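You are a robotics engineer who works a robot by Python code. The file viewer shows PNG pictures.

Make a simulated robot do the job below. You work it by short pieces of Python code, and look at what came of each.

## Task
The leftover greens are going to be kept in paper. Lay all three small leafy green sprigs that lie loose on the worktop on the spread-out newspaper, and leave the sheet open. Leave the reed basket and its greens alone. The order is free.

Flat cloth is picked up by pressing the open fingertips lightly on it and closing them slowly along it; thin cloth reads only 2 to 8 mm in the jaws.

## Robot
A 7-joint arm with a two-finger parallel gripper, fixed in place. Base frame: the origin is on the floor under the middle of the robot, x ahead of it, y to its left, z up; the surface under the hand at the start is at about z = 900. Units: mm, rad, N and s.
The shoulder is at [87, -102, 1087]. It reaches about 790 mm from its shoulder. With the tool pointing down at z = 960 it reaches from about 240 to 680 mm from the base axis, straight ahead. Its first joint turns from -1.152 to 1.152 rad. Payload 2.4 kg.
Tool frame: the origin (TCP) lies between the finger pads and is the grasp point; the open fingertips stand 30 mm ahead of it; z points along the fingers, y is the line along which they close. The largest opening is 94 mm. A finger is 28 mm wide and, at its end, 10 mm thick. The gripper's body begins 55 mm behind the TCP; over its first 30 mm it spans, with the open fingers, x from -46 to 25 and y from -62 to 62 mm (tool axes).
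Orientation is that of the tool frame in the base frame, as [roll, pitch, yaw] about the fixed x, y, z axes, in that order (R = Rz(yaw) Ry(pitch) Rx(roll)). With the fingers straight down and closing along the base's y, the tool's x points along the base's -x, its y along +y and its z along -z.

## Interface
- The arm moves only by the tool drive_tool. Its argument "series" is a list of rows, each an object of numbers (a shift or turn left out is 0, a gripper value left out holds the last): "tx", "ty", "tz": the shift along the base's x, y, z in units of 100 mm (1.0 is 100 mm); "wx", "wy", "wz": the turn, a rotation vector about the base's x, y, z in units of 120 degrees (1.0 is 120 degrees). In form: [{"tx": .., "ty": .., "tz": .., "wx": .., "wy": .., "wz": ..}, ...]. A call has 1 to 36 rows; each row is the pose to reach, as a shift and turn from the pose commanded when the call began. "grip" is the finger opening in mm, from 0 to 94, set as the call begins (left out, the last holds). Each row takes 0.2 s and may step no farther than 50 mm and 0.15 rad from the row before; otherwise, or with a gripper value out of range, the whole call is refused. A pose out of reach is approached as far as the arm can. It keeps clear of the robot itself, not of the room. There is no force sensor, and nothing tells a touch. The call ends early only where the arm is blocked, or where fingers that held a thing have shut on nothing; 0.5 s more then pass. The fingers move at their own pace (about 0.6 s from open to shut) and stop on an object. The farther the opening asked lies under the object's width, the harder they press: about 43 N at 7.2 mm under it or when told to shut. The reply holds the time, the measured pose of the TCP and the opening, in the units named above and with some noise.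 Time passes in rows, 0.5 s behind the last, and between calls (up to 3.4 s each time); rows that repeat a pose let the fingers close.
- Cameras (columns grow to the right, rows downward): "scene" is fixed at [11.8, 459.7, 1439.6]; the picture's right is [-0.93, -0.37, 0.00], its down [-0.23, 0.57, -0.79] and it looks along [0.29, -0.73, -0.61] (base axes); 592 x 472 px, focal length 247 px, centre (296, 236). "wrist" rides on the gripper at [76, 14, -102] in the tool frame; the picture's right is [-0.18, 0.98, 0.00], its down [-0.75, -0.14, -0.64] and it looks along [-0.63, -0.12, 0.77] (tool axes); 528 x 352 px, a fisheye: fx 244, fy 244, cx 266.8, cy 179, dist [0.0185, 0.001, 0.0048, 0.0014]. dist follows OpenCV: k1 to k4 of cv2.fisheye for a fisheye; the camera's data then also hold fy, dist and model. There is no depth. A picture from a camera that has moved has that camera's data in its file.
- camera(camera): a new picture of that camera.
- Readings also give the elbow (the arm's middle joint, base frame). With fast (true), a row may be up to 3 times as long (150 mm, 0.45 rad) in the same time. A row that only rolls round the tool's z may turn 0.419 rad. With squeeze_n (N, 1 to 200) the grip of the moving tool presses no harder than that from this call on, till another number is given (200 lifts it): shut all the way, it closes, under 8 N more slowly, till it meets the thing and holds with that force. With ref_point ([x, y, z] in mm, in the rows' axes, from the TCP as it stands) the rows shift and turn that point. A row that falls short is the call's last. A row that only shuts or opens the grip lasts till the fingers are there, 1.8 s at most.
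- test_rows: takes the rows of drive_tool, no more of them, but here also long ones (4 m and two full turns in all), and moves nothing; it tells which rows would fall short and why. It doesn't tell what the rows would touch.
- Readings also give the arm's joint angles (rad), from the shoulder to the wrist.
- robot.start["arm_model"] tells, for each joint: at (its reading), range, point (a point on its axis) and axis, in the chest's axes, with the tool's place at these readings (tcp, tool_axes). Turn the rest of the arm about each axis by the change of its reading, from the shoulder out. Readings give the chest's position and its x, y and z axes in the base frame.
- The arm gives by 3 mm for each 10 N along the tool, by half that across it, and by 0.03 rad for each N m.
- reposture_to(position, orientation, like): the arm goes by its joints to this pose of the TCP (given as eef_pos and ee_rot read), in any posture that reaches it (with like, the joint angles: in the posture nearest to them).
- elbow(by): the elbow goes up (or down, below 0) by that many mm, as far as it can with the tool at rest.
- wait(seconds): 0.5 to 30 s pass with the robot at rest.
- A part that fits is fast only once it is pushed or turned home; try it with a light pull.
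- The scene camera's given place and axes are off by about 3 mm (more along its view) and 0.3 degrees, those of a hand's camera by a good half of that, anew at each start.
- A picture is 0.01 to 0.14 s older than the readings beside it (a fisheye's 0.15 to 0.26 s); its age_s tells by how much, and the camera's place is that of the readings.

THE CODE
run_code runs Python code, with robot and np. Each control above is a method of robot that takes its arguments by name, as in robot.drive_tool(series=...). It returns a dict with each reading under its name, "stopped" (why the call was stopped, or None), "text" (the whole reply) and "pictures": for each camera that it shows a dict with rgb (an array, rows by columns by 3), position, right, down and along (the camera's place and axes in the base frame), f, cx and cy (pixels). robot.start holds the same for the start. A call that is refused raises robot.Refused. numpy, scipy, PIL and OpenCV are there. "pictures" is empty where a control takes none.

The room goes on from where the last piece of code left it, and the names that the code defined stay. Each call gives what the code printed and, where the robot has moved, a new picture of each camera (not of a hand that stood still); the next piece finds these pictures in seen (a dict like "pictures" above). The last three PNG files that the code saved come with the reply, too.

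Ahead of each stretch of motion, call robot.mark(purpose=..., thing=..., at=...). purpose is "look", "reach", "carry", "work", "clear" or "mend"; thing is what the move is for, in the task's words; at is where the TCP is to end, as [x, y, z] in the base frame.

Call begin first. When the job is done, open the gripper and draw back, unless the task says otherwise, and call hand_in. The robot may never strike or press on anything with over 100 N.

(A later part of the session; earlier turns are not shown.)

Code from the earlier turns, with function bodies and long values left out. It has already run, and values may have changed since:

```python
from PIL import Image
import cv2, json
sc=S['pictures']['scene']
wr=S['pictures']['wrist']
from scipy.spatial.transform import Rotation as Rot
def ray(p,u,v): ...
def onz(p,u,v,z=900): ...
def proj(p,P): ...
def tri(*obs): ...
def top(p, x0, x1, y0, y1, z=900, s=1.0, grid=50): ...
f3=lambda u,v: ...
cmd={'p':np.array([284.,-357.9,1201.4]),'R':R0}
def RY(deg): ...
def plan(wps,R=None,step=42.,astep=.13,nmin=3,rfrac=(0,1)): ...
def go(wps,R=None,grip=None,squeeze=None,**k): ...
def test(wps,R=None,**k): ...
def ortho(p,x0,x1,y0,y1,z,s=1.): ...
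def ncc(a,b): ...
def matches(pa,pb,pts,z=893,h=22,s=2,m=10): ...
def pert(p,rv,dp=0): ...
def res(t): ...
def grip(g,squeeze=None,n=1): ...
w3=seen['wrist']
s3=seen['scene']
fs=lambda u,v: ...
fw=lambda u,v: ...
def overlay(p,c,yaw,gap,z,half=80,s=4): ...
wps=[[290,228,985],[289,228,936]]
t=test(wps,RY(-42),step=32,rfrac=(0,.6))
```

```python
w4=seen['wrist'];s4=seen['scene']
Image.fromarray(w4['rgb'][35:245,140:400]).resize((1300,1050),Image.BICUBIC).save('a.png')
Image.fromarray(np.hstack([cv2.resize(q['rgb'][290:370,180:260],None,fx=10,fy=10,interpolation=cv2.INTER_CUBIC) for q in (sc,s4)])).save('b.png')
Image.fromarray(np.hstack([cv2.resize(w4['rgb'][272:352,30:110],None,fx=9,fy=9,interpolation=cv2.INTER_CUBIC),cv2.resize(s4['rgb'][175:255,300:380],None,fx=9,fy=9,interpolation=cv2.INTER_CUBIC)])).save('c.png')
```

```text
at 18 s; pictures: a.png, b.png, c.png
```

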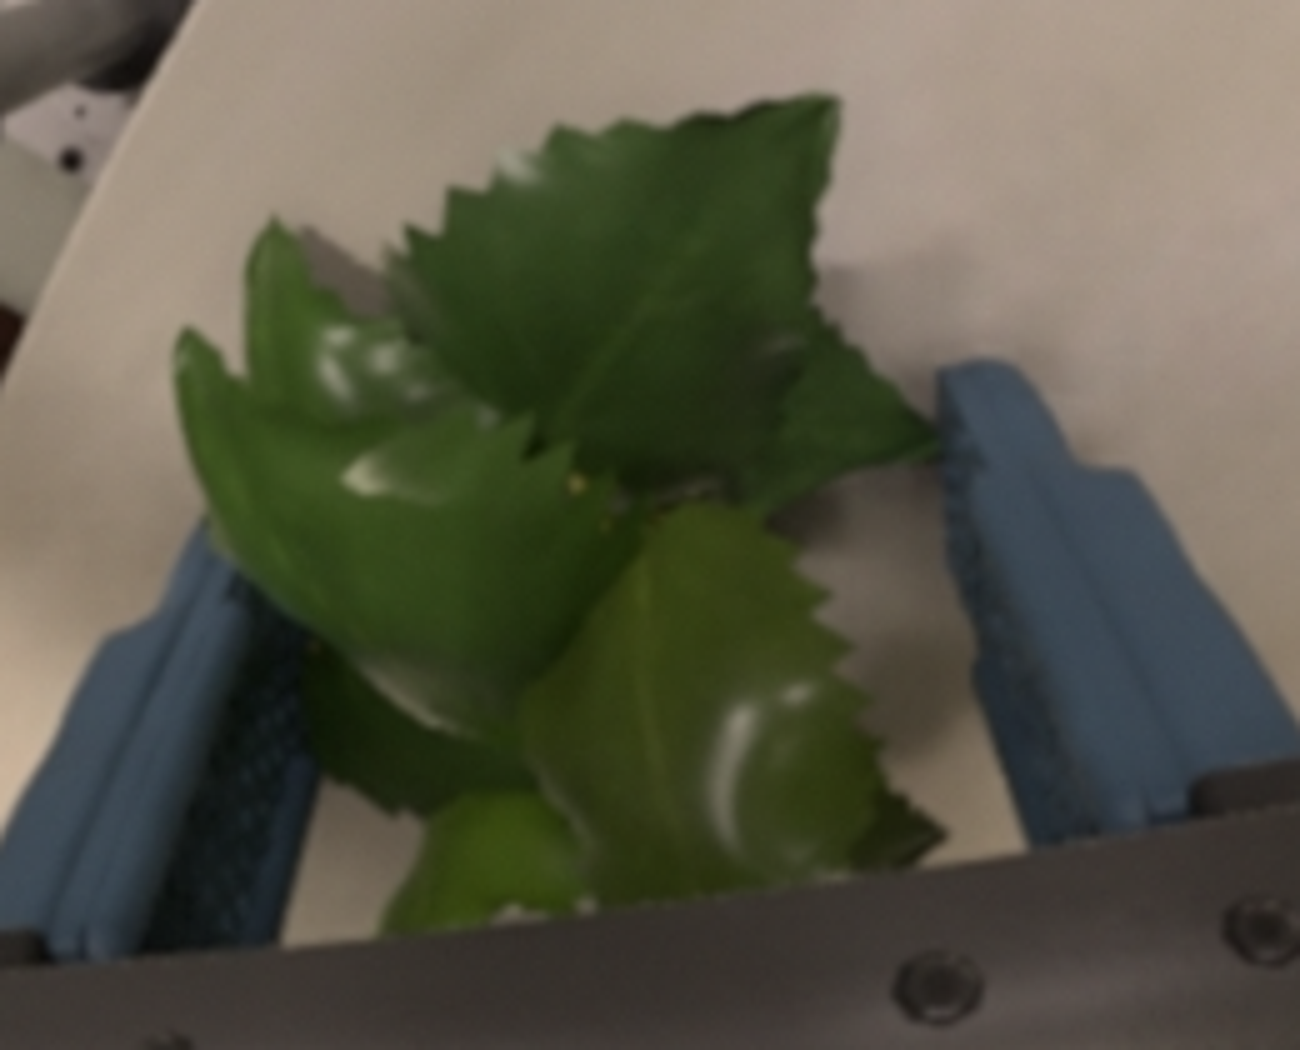

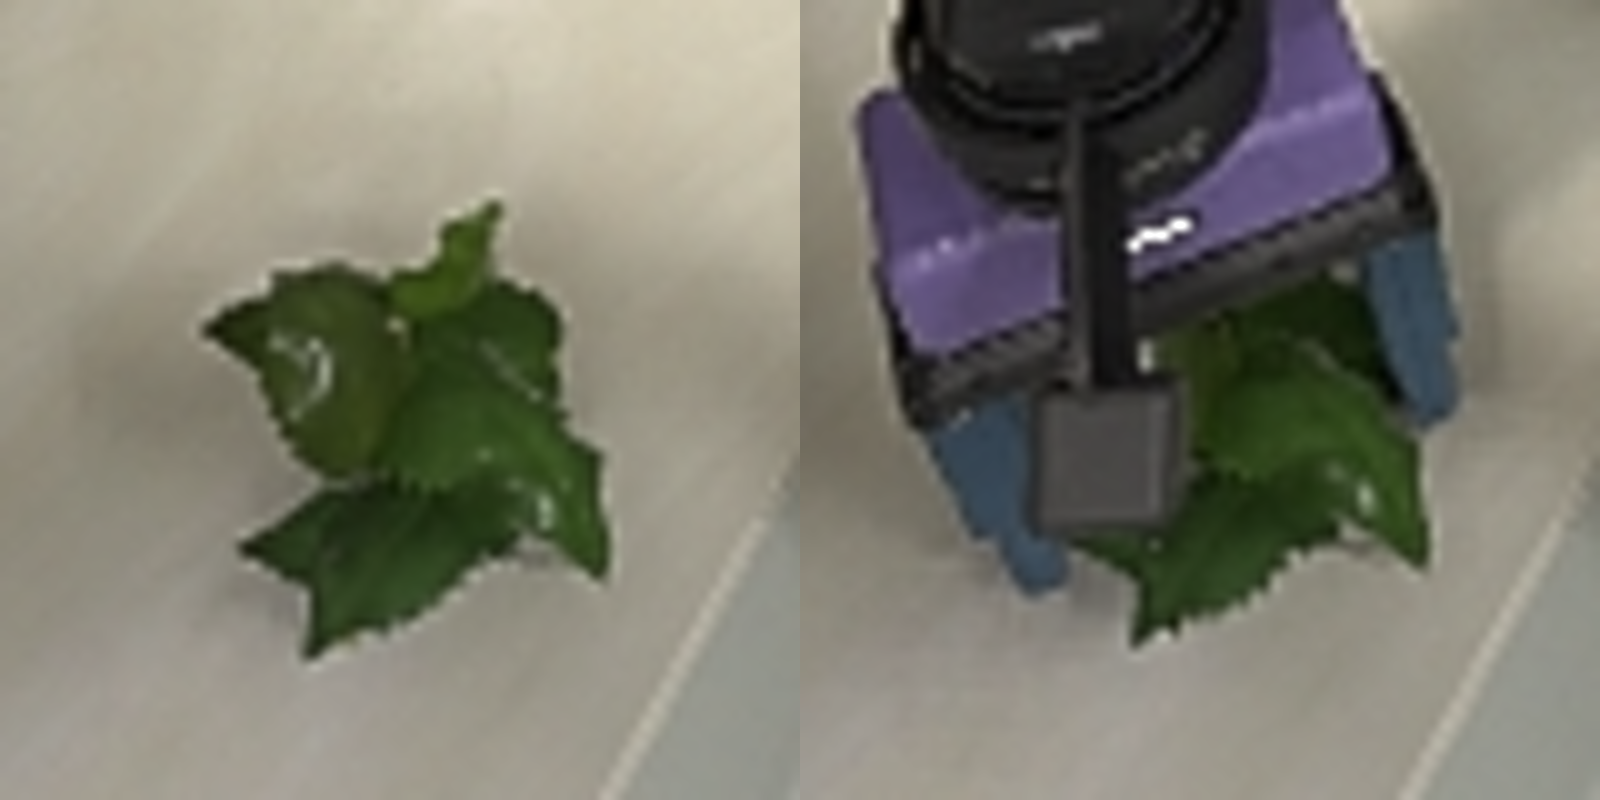

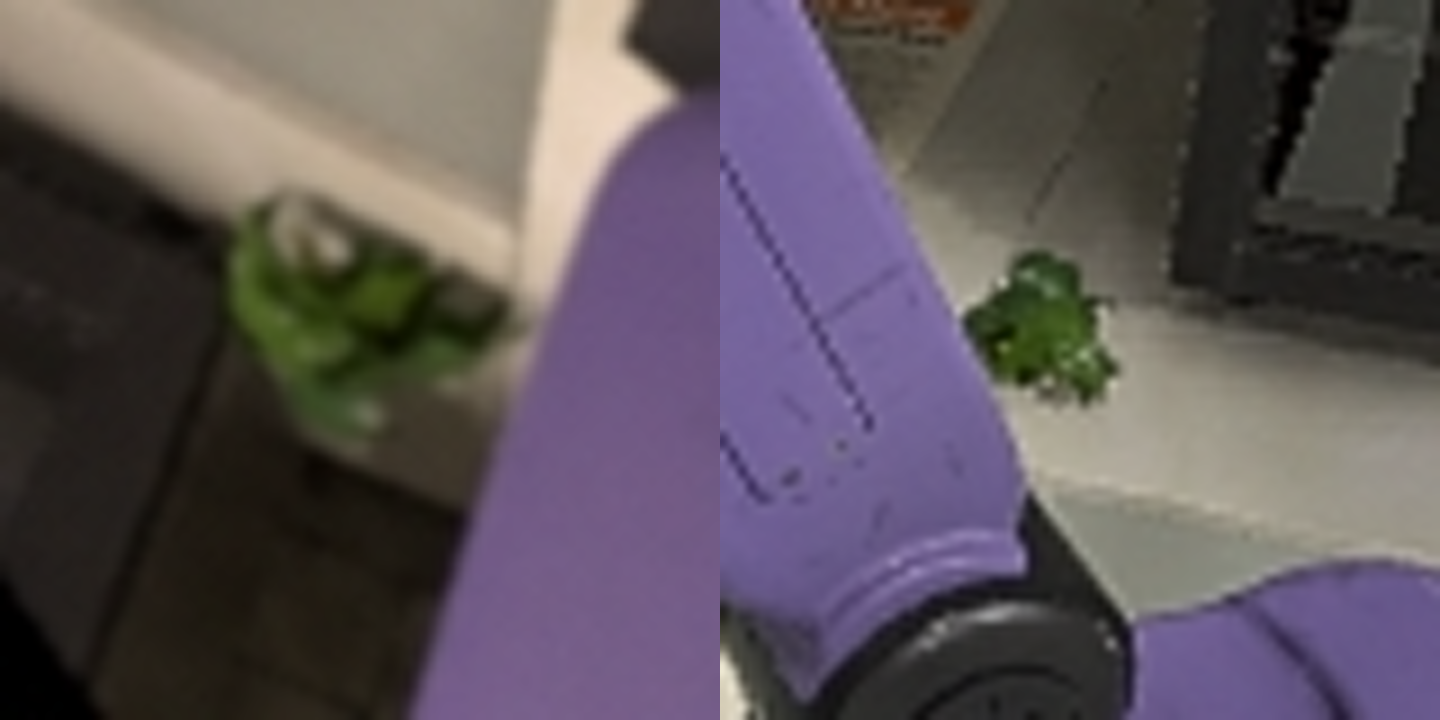

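```python
robot.mark(purpose='carry',thing='leafy green sprig onto the newspaper',at=[405,-340,938])
r=go([[290,227,975],[298,210,1030]],step=30)
```

```text
time_s: 19.9
eef_pos: [299.0, 209.3, 1030.5]
ee_rot: [-3.14, 0.004, 2.411]
finger_gap: 79.8
joint angles: [-0.597, -0.028, 0.017, 2.391, -0.005, 0.735, 1.358]
elbow: [138.6, 94.8, 1409.9]
joints allow a turn about the tool's z of: [1.92, -4.712]
chest position: [-0.5, -0.5, 1119.9]
chest axes: [[1.0, 0.0, 0.0], [0.0, 1.0, 0.0], [0.0, 0.0, 1.0]] | stopped: None | cmd [ 298.  210. 1030.]
at 20 s; pictures: scene, wrist
```

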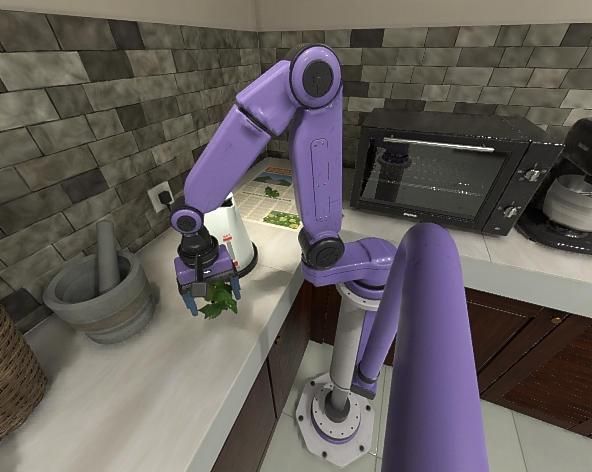

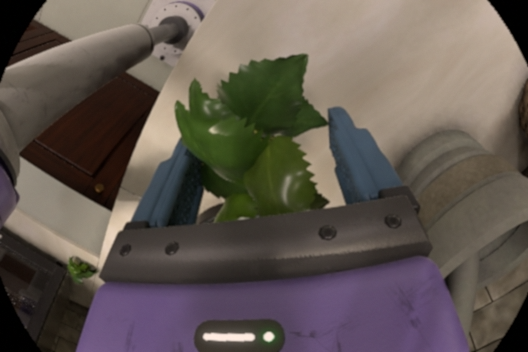

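```python
w5=seen['wrist'];s5=seen['scene']
wps=[[302,170,1130],[315,70,1200],[335,-80,1200],[380,-260,1110],[404,-340,990],[405,-345,938]]
t=test(wps)
if 'every row is in reach' in t['text']:
    robot.mark(purpose='carry',thing='leafy green sprig onto the newspaper',at=wps[-1])
    r=go(wps)
```

```text
22 every row is in reach
time_s: 24.6
eef_pos: [404.6, -345.1, 938.7]
ee_rot: [-3.14, 0.004, 2.411]
finger_gap: 79.8
joint angles: [0.593, 0.15, 0.696, 1.754, -0.003, 0.686, -0.012]
elbow: [264.8, -215.0, 1326.8]
joints allow a turn about the tool's z of: [3.142, -3.142]
chest position: [-0.5, -0.5, 1119.9]
chest axes: [[1.0, 0.0, 0.0], [0.0, 1.0, 0.0], [0.0, 0.0, 1.0]] | stopped: None | cmd [ 405. -345.  938.]
at 25 s; pictures: scene, wrist
```

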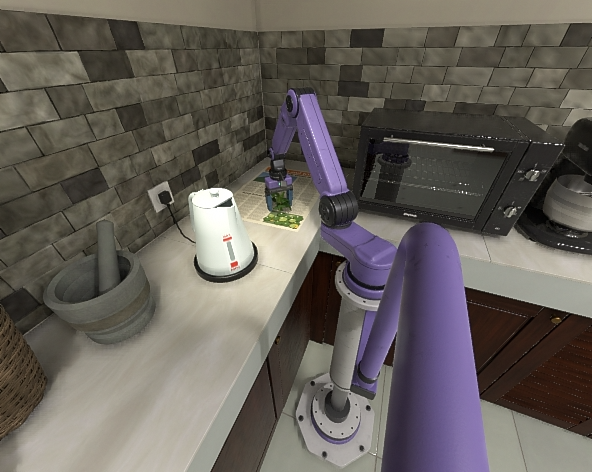

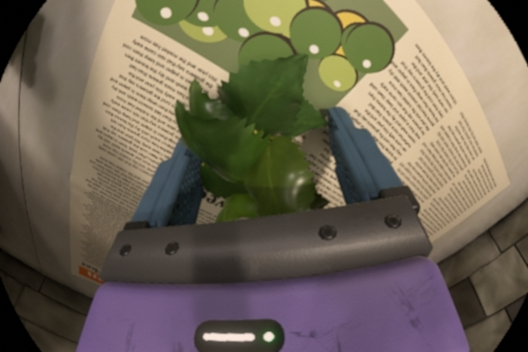

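```python
w6=seen['wrist'];s6=seen['scene']
gs=lambda u,v:(300+(u-720+.5)/9-.5,175+(v+.5)/9-.5)
g4=lambda u,v:(30+(u+.5)/9-.5,272+(v+.5)/9-.5)
g3=lambda u,v:((u+.5)/9-.5,195+(v+.5)/9-.5)
print('centre',tri((s4,*gs(1040,325)),(w4,*g4(350,315)),(w3,*g3(205,335))))
print('top',tri((s4,*gs(1035,255)),(w4,*g4(355,440)),(w3,*g3(175,468))))
print('left tip',tri((s4,*gs(968,330)),(w3,*g3(360,360)),(wr,*f3(778,48))))
print('right',tri((s4,*gs(1095,395)),(w3,*g3(145,200)),(w4,*g4(270,200))))
print('oven corner',tri((s4,*gs(1172,283)),(w4,*g4(235,270)),(w3,*g3(80,300))))
o,d=ray(s4,361,126); print('oven top corner',[(o+d*(y-o[1])/d[1]).round() for y in(-410,-430,-450)])
o,d=ray(s4,384,139); print('handle end',[(o+d*(y-o[1])/d[1]).round() for y in(-380,-400)])
Image.fromarray(np.hstack([top(s4,80,280,-480,-280,z=z,s=3,grid=20) for z in (900,920)])).save('a.png')
for y in(-90,-60,-42,-20,0):
    print(y);test([[402,-345,1010],[300,-352,1050],[180,-362,1040],[180,-362,936]],RY(y),rfrac=(.2,.7))
```

```text
centre (array([ 172.3, -358.1,  928.2]), [0.6, 1.9, 2.3])
top (array([ 182.5, -371.1,  956.5]), [2.8, 1.3, 2.5])
left tip (array([ 211.8, -360.5,  910.3]), [9.3, 4.9, 7.3])
right (array([ 142.5, -338. ,  914. ]), [1.7, 1.2, 0.6])
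oven corner (array([ 129.1, -430. ,  919.6]), [0.7, 2.2, 2.8])
oven top corner [array([ 129., -410., 1231.]), array([ 132., -430., 1226.]), array([ 135., -450., 1221.])]
handle end [array([  49., -380., 1206.]), array([  50., -400., 1201.])]
-90
16 every row is in reach
-60
13 every row is in reach
-42
13 every row is in reach
-20
13 every row is in reach
0
14 every row is in reach
at 25 s; pictures: scene, wrist, a.png
```

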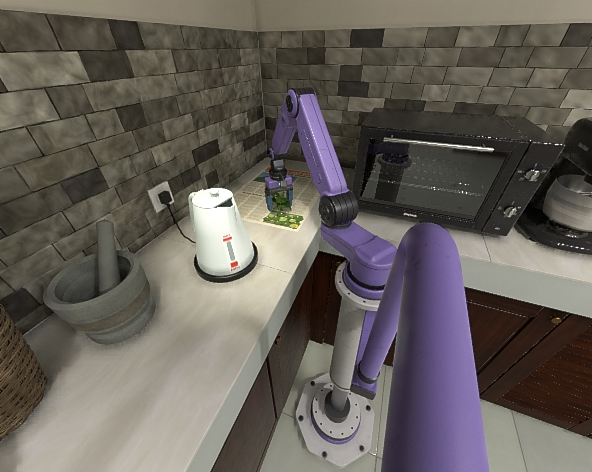

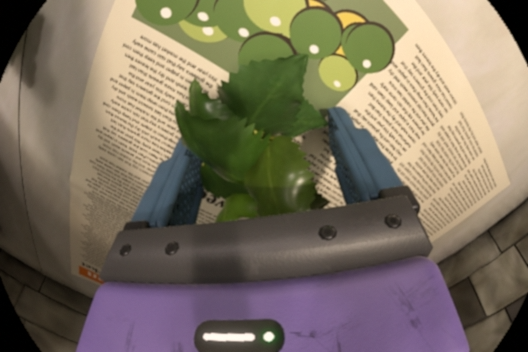

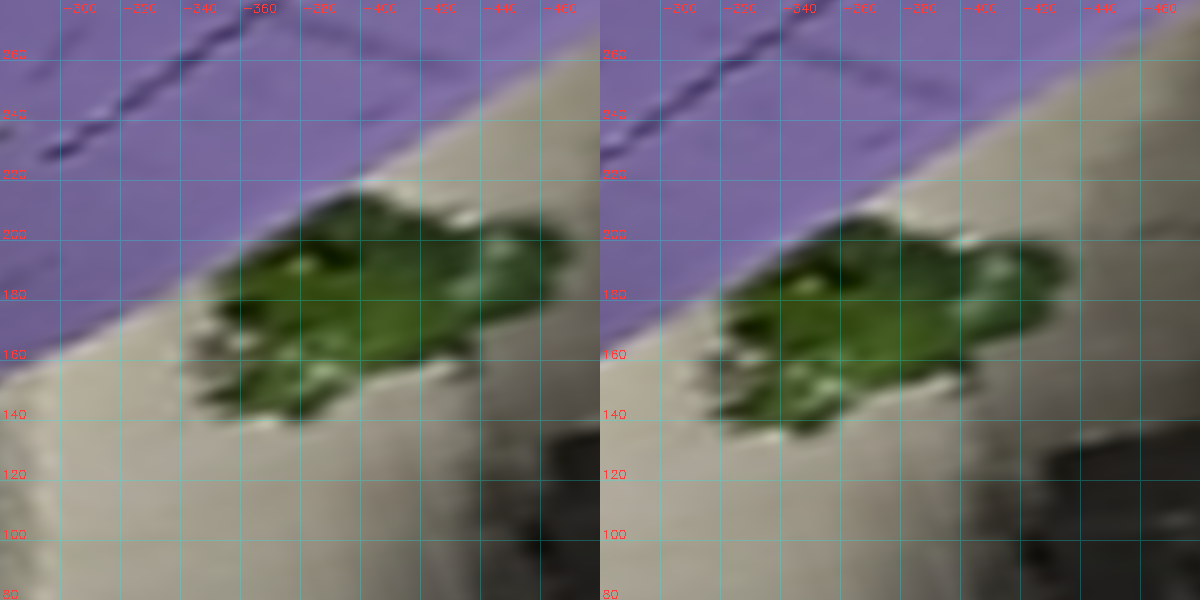

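```python
wps=[[403,-345,1000],[300,-348,1050],[186,-354,1030]]
t=test(wps,RY(-30),rfrac=(.3,1))
if 'every row is in reach' in t['text']:
    robot.mark(purpose='clear',thing='leafy green sprig on the newspaper',at=[405,-345,938])
    r=grip(94)
    robot.mark(purpose='reach',thing='leafy green sprig by the oven',at=wps[-1])
    r=go(wps,RY(-30),rfrac=(.3,1),step=38)
```

```text
10 every row is in reach
25.3 [404.7, -345.3, 938.8] gap 93.6 None
time_s: 28.0
eef_pos: [185.2, -354.9, 1029.3]
ee_rot: [3.137, 0.001, 2.616]
finger_gap: 93.6
joint angles: [0.908, 0.274, 0.138, 2.246, 0.005, 0.763, -0.66]
elbow: [107.3, -167.3, 1403.7]
joints allow a turn about the tool's z of: [3.84, -2.443]
chest position: [-0.5, -0.5, 1119.9]
chest axes: [[1.0, 0.0, 0.0], [0.0, 1.0, 0.0], [0.0, 0.0, 1.0]] | stopped: None | cmd [ 186. -354. 1030.]
at 28 s; pictures: scene, wrist
```

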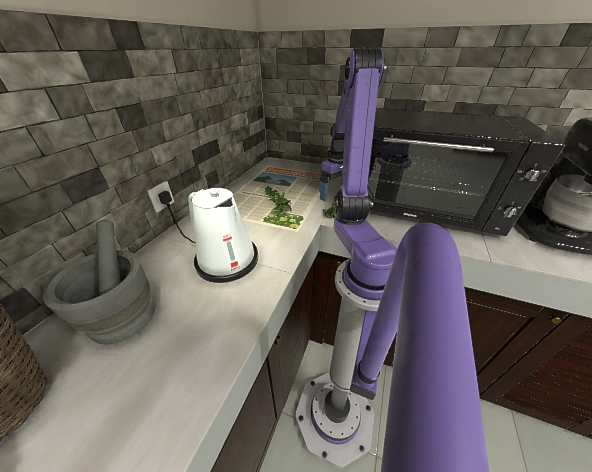

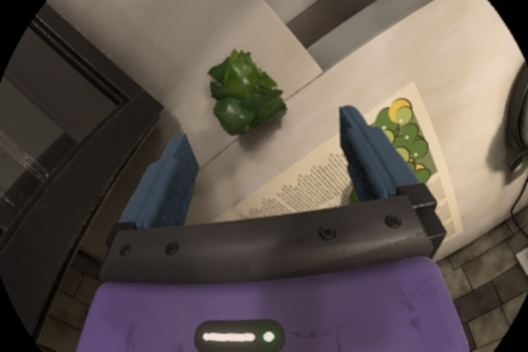

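```python
w7=seen['wrist'];s7=seen['scene']
Image.fromarray(w7['rgb']).resize((1584,1056),Image.BICUBIC).save('a.png')
Image.fromarray(np.vstack([np.hstack([overlay(w7,np.array(c),y,94,z,half=70,s=3.5) for c,y in (([179,-366],-30),([179,-366],-10),([179,-366],15))]) for z in (910,935)])).save('b.png')
print('oven corner',tri((s4,*gs(1172,283)),(w7,164,107)))
print('tip',tri((wr,*f3(778,48)),(w7,286,109)))
Image.fromarray(np.hstack([top(p,110,250,-440,-300,z=915,s=3.5,grid=20) for p in (wr,w7,w5)])).save('c.png')
```

```text
oven corner (array([ 127.9, -437.5,  915.5]), [1.5, 1.5])
tip (array([ 219.4, -357.6,  889.4]), [0.8, 0.8])
at 28 s; pictures: a.png, b.png, c.png
```

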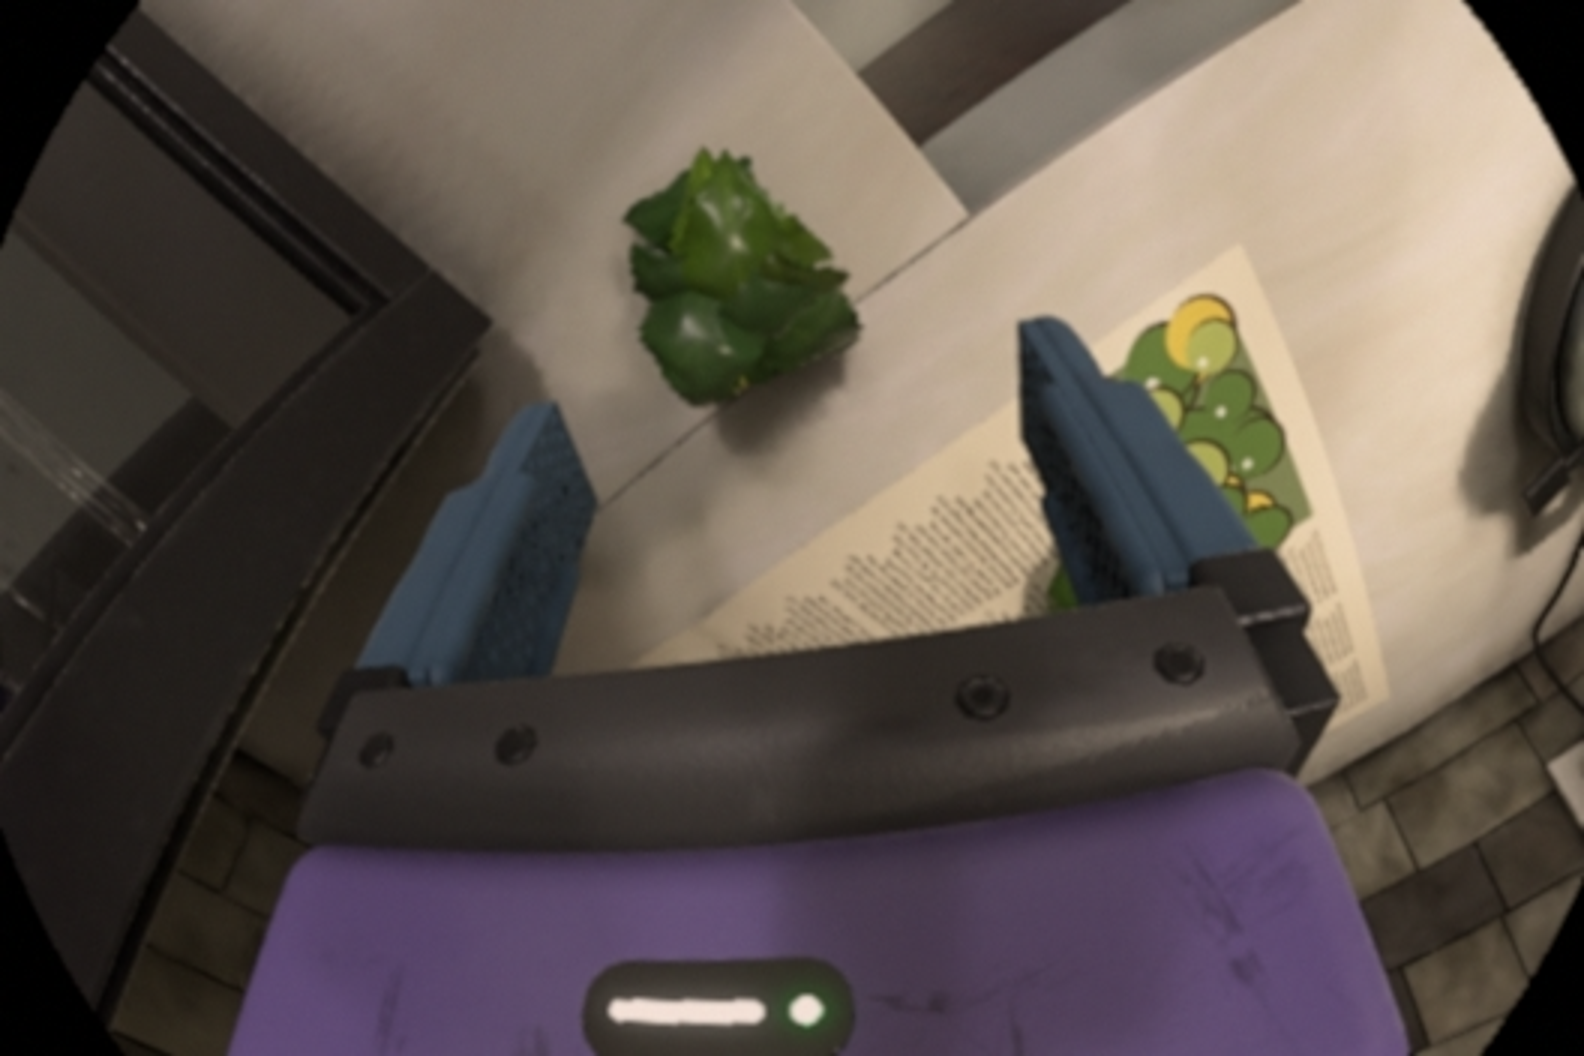

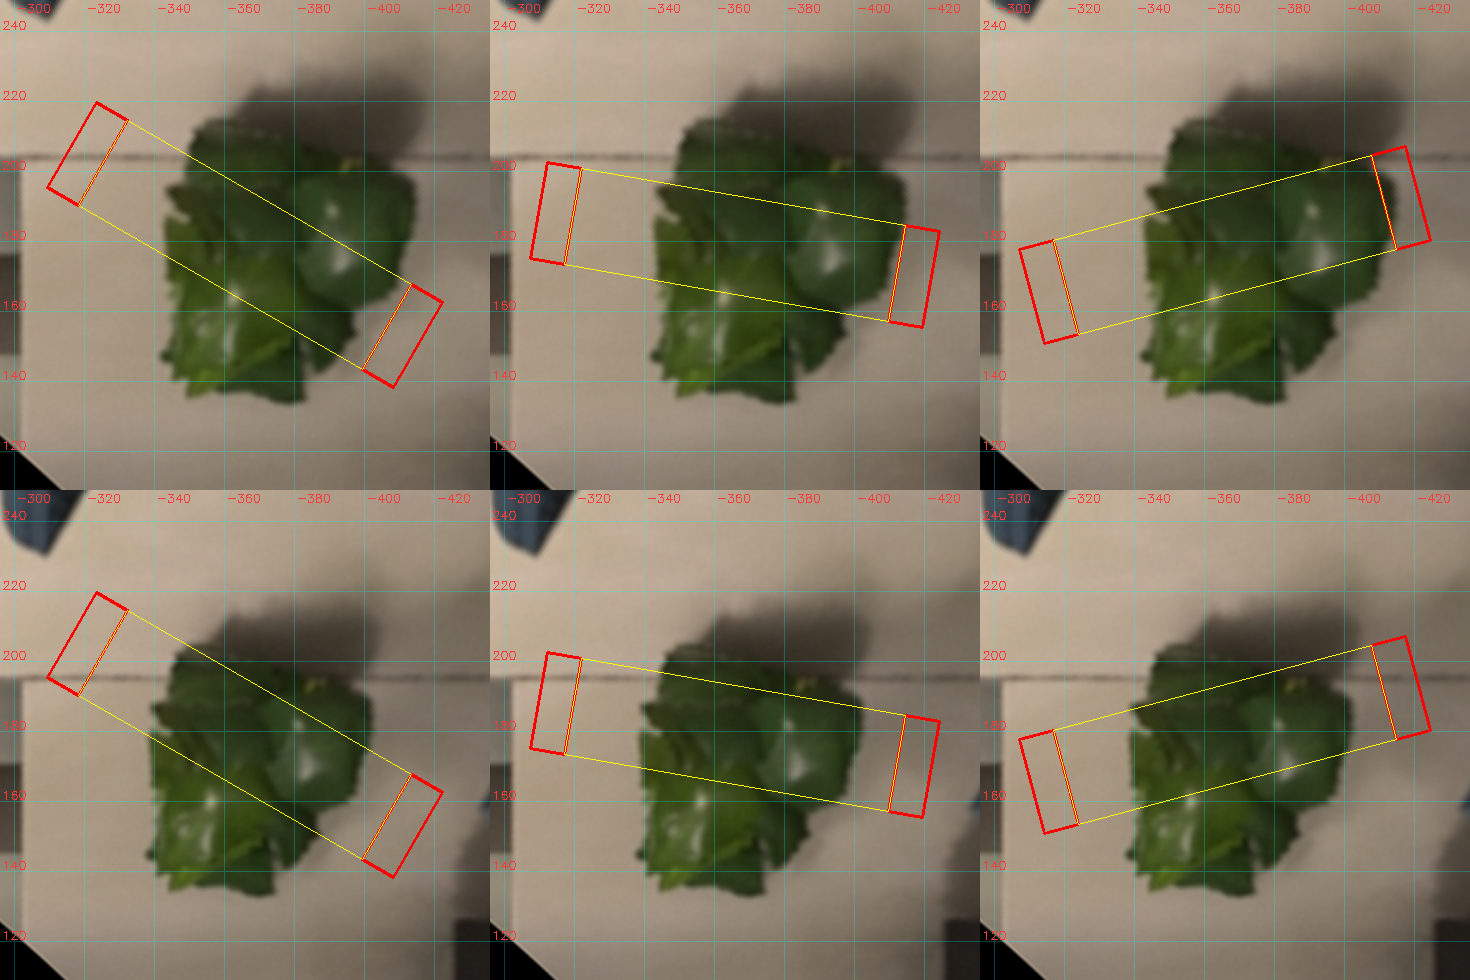

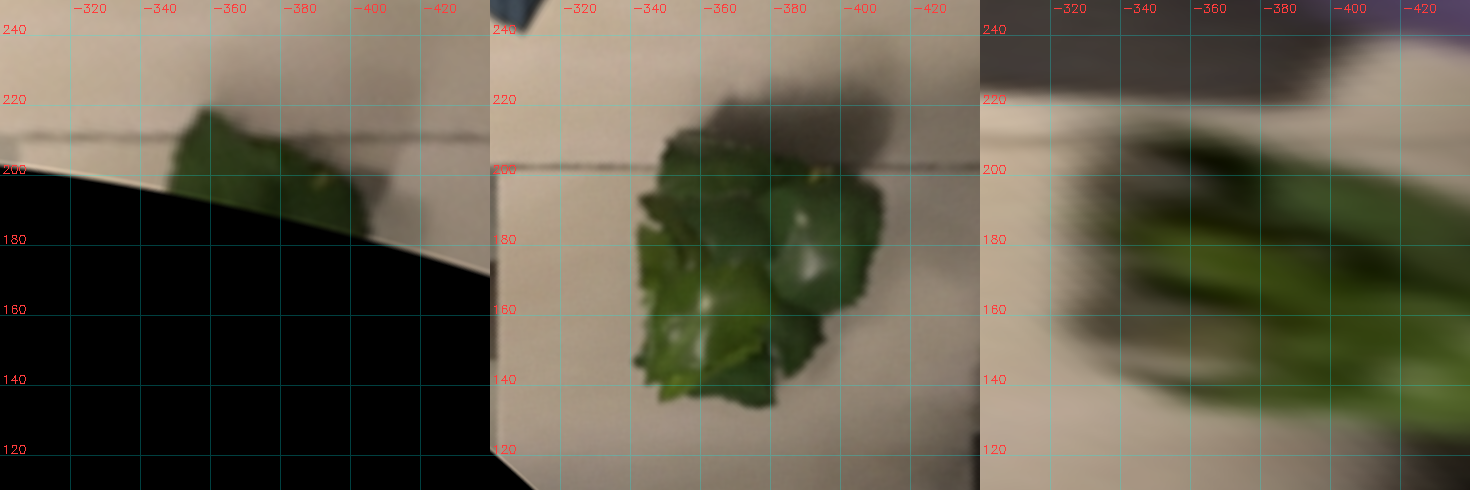

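```python
print('oven edge in 3x picture',[((proj(w7,[128,-437,z])+.5)*3).round() for z in (915,1000,1060,1120,1150)])
wps=[[178,-369,990],[176,-372,936]]
t=test(wps,RY(-2),step=32,rfrac=(0,.55))
if 'every row is in reach' in t['text']:
    robot.mark(purpose='reach',thing='leafy green sprig by the oven',at=wps[-1])
    r=go(wps,RY(-2),grip=86,step=32,rfrac=(0,.55))
    if r['stopped'] is None and np.linalg.norm(np.array(r['eef_pos'])-cmd['p'])<3:
        r=grip(0,8)
```

```text
oven edge in 3x picture [array([499., 323.]), array([386., 469.]), array([264., 656.]), array([115., 955.]), array([  43., 1147.])]
10 every row is in reach
time_s: 30.4
eef_pos: [176.5, -373.4, 936.6]
ee_rot: [3.139, -0.005, 3.103]
finger_gap: 86.6
joint angles: [0.927, 0.293, 0.454, 2.278, -0.01, 0.414, -1.173]
elbow: [129.6, -249.2, 1370.2]
joints allow a turn about the tool's z of: [4.363, -1.92]
chest position: [-0.5, -0.5, 1119.9]
chest axes: [[1.0, 0.0, 0.0], [0.0, 1.0, 0.0], [0.0, 0.0, 1.0]] | stopped: None | cmd [ 176. -372.  936.]
32.1 [176.7, -373.4, 936.6] gap 66.5 None
at 32 s; pictures: scene, wrist
```

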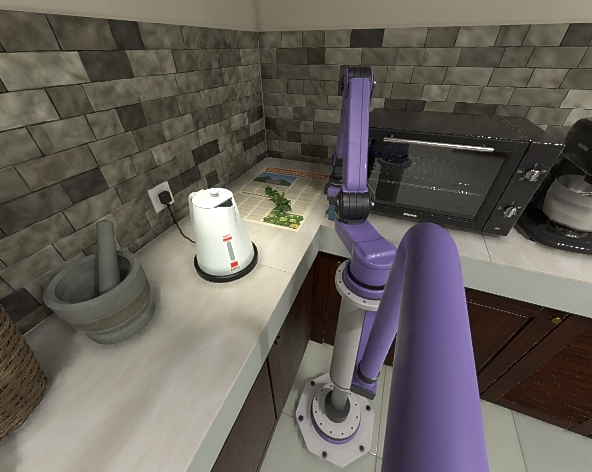

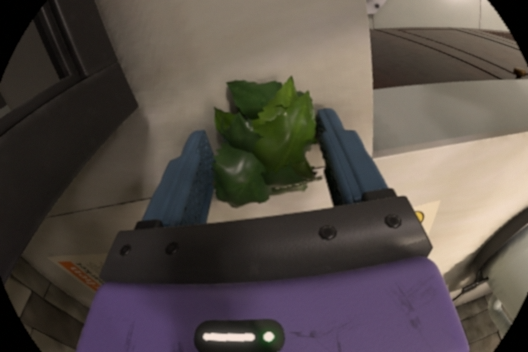

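```python
wps=[[183,-368,985],[285,-392,1030],[378,-488,990],[382,-495,939]]
t=test(wps)
if 'every row is in reach' in t['text']:
    robot.mark(purpose='carry',thing='leafy green sprig onto the newspaper',at=wps[-1])
    r=go(wps,step=36)
```

```text
12 every row is in reach
time_s: 35.1
eef_pos: [383.6, -494.4, 939.8]
ee_rot: [3.141, 0.002, 3.102]
finger_gap: 66.5
joint angles: [0.803, 0.141, 0.965, 1.192, 0.002, 0.984, -0.906]
elbow: [243.5, -300.1, 1264.0]
joints allow a turn about the tool's z of: [4.014, -2.094]
chest position: [-0.5, -0.5, 1119.9]
chest axes: [[1.0, 0.0, 0.0], [0.0, 1.0, 0.0], [0.0, 0.0, 1.0]] | stopped: None | cmd [ 382. -495.  939.]
at 35 s; pictures: scene, wrist
```

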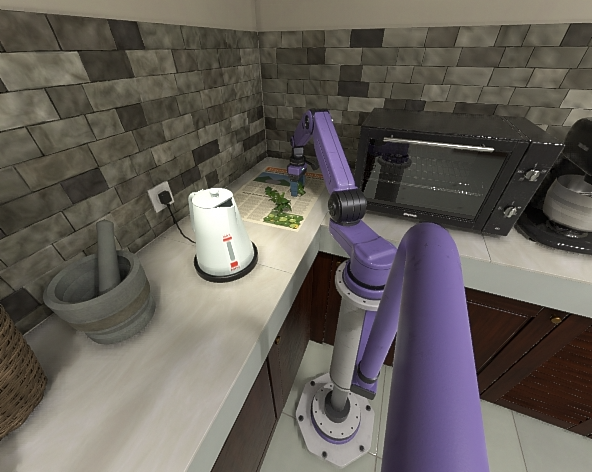

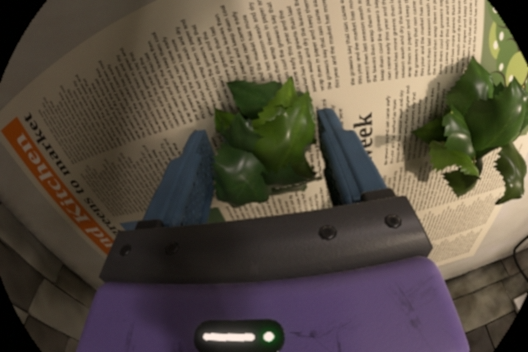

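```python
wps=[[380,-493,1010],[335,-420,1160]]
robot.mark(purpose='clear',thing='leafy green sprig on the newspaper',at=wps[-1])
r=grip(94)
r=go(wps)
```

```text
35.8 [381.9, -495.2, 939.5] gap 93.8 None
time_s: 38.1
eef_pos: [334.0, -419.8, 1158.5]
ee_rot: [3.141, 0.002, 3.102]
finger_gap: 93.8
joint angles: [0.773, 0.166, 0.389, 1.365, 0.002, 1.388, -0.901]
elbow: [175.6, -201.9, 1377.3]
joints allow a turn about the tool's z of: [4.014, -2.094]
chest position: [-0.5, -0.5, 1119.9]
chest axes: [[1.0, 0.0, 0.0], [0.0, 1.0, 0.0], [0.0, 0.0, 1.0]] | stopped: None | cmd [ 335. -420. 1160.]
at 38 s; pictures: scene, wrist
```

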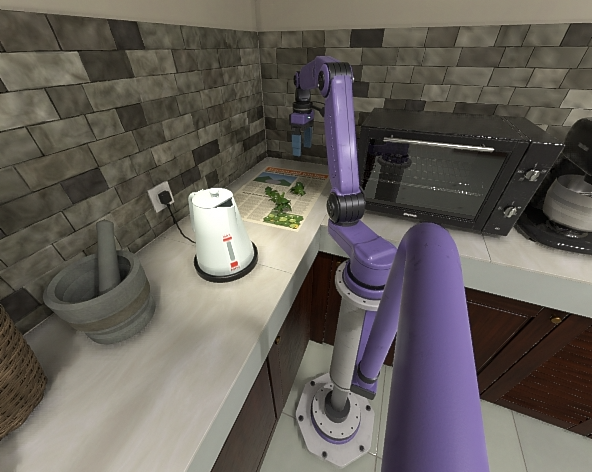

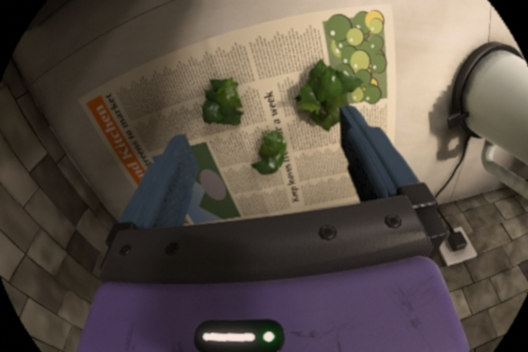

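```python
d=np.abs(cv2.GaussianBlur(seen['scene']['rgb'],(0,0),.8).astype(int)-cv2.GaussianBlur(sc['rgb'],(0,0),.8))
Image.fromarray(np.uint8(np.clip(d*4,0,255))).resize((1184,944)).save('a.png')
Image.fromarray(top(seen['wrist'],200,700,-820,-100,z=896,s=1.6)).save('b.png')
```

```text
at 38 s; pictures: a.png, b.png
```

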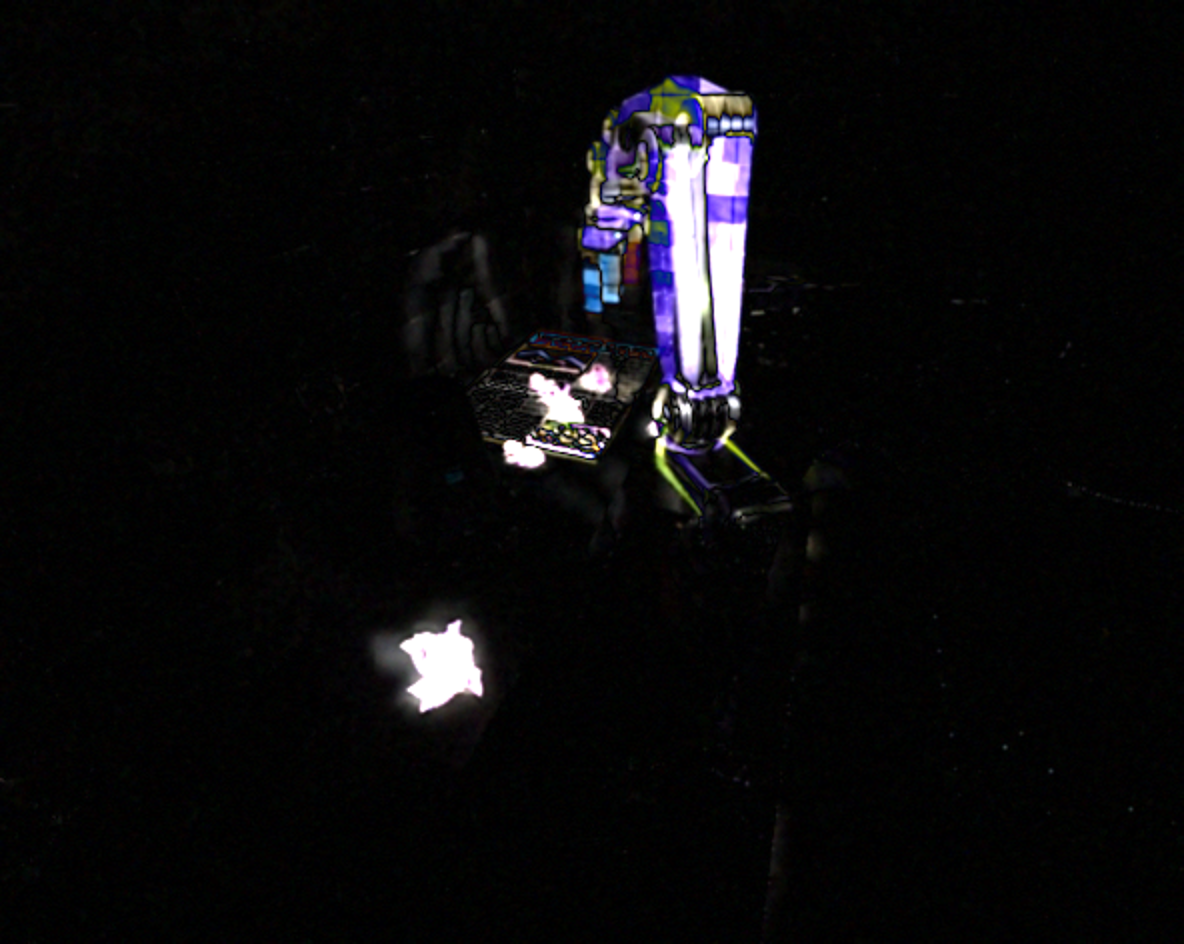

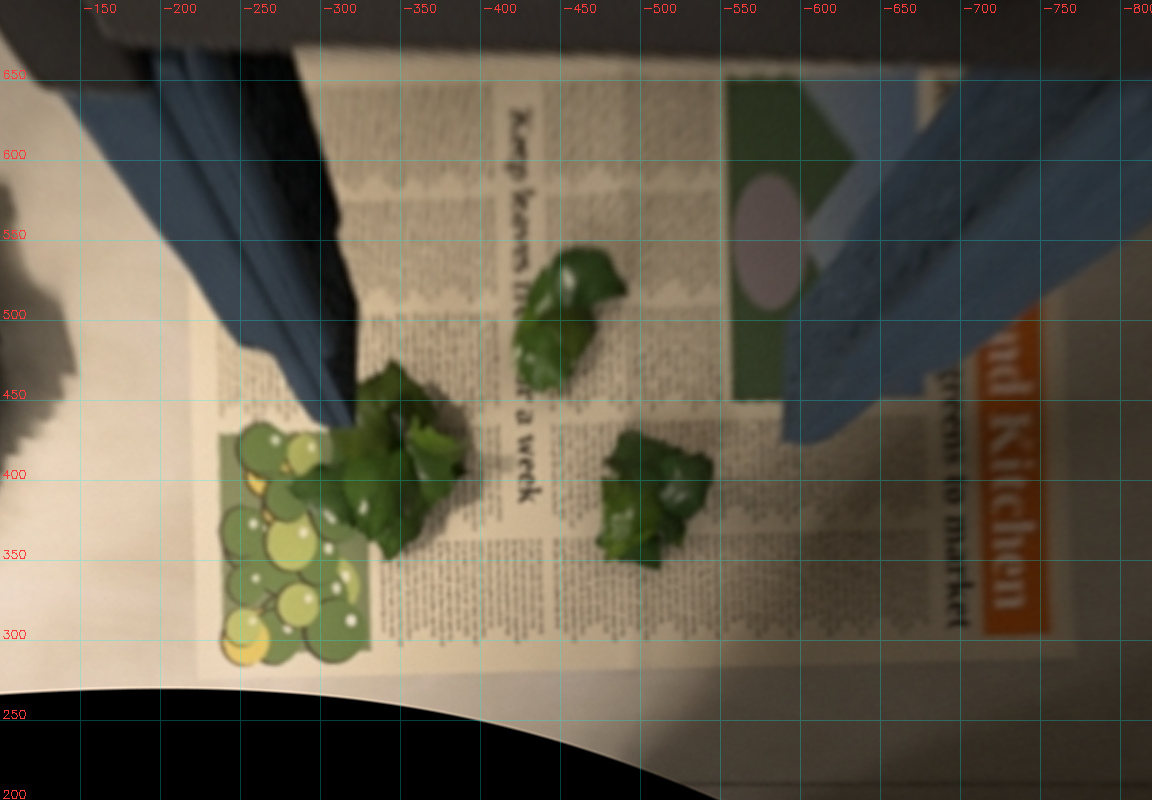

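Request:
hand_in()

```text
Handed in.
```

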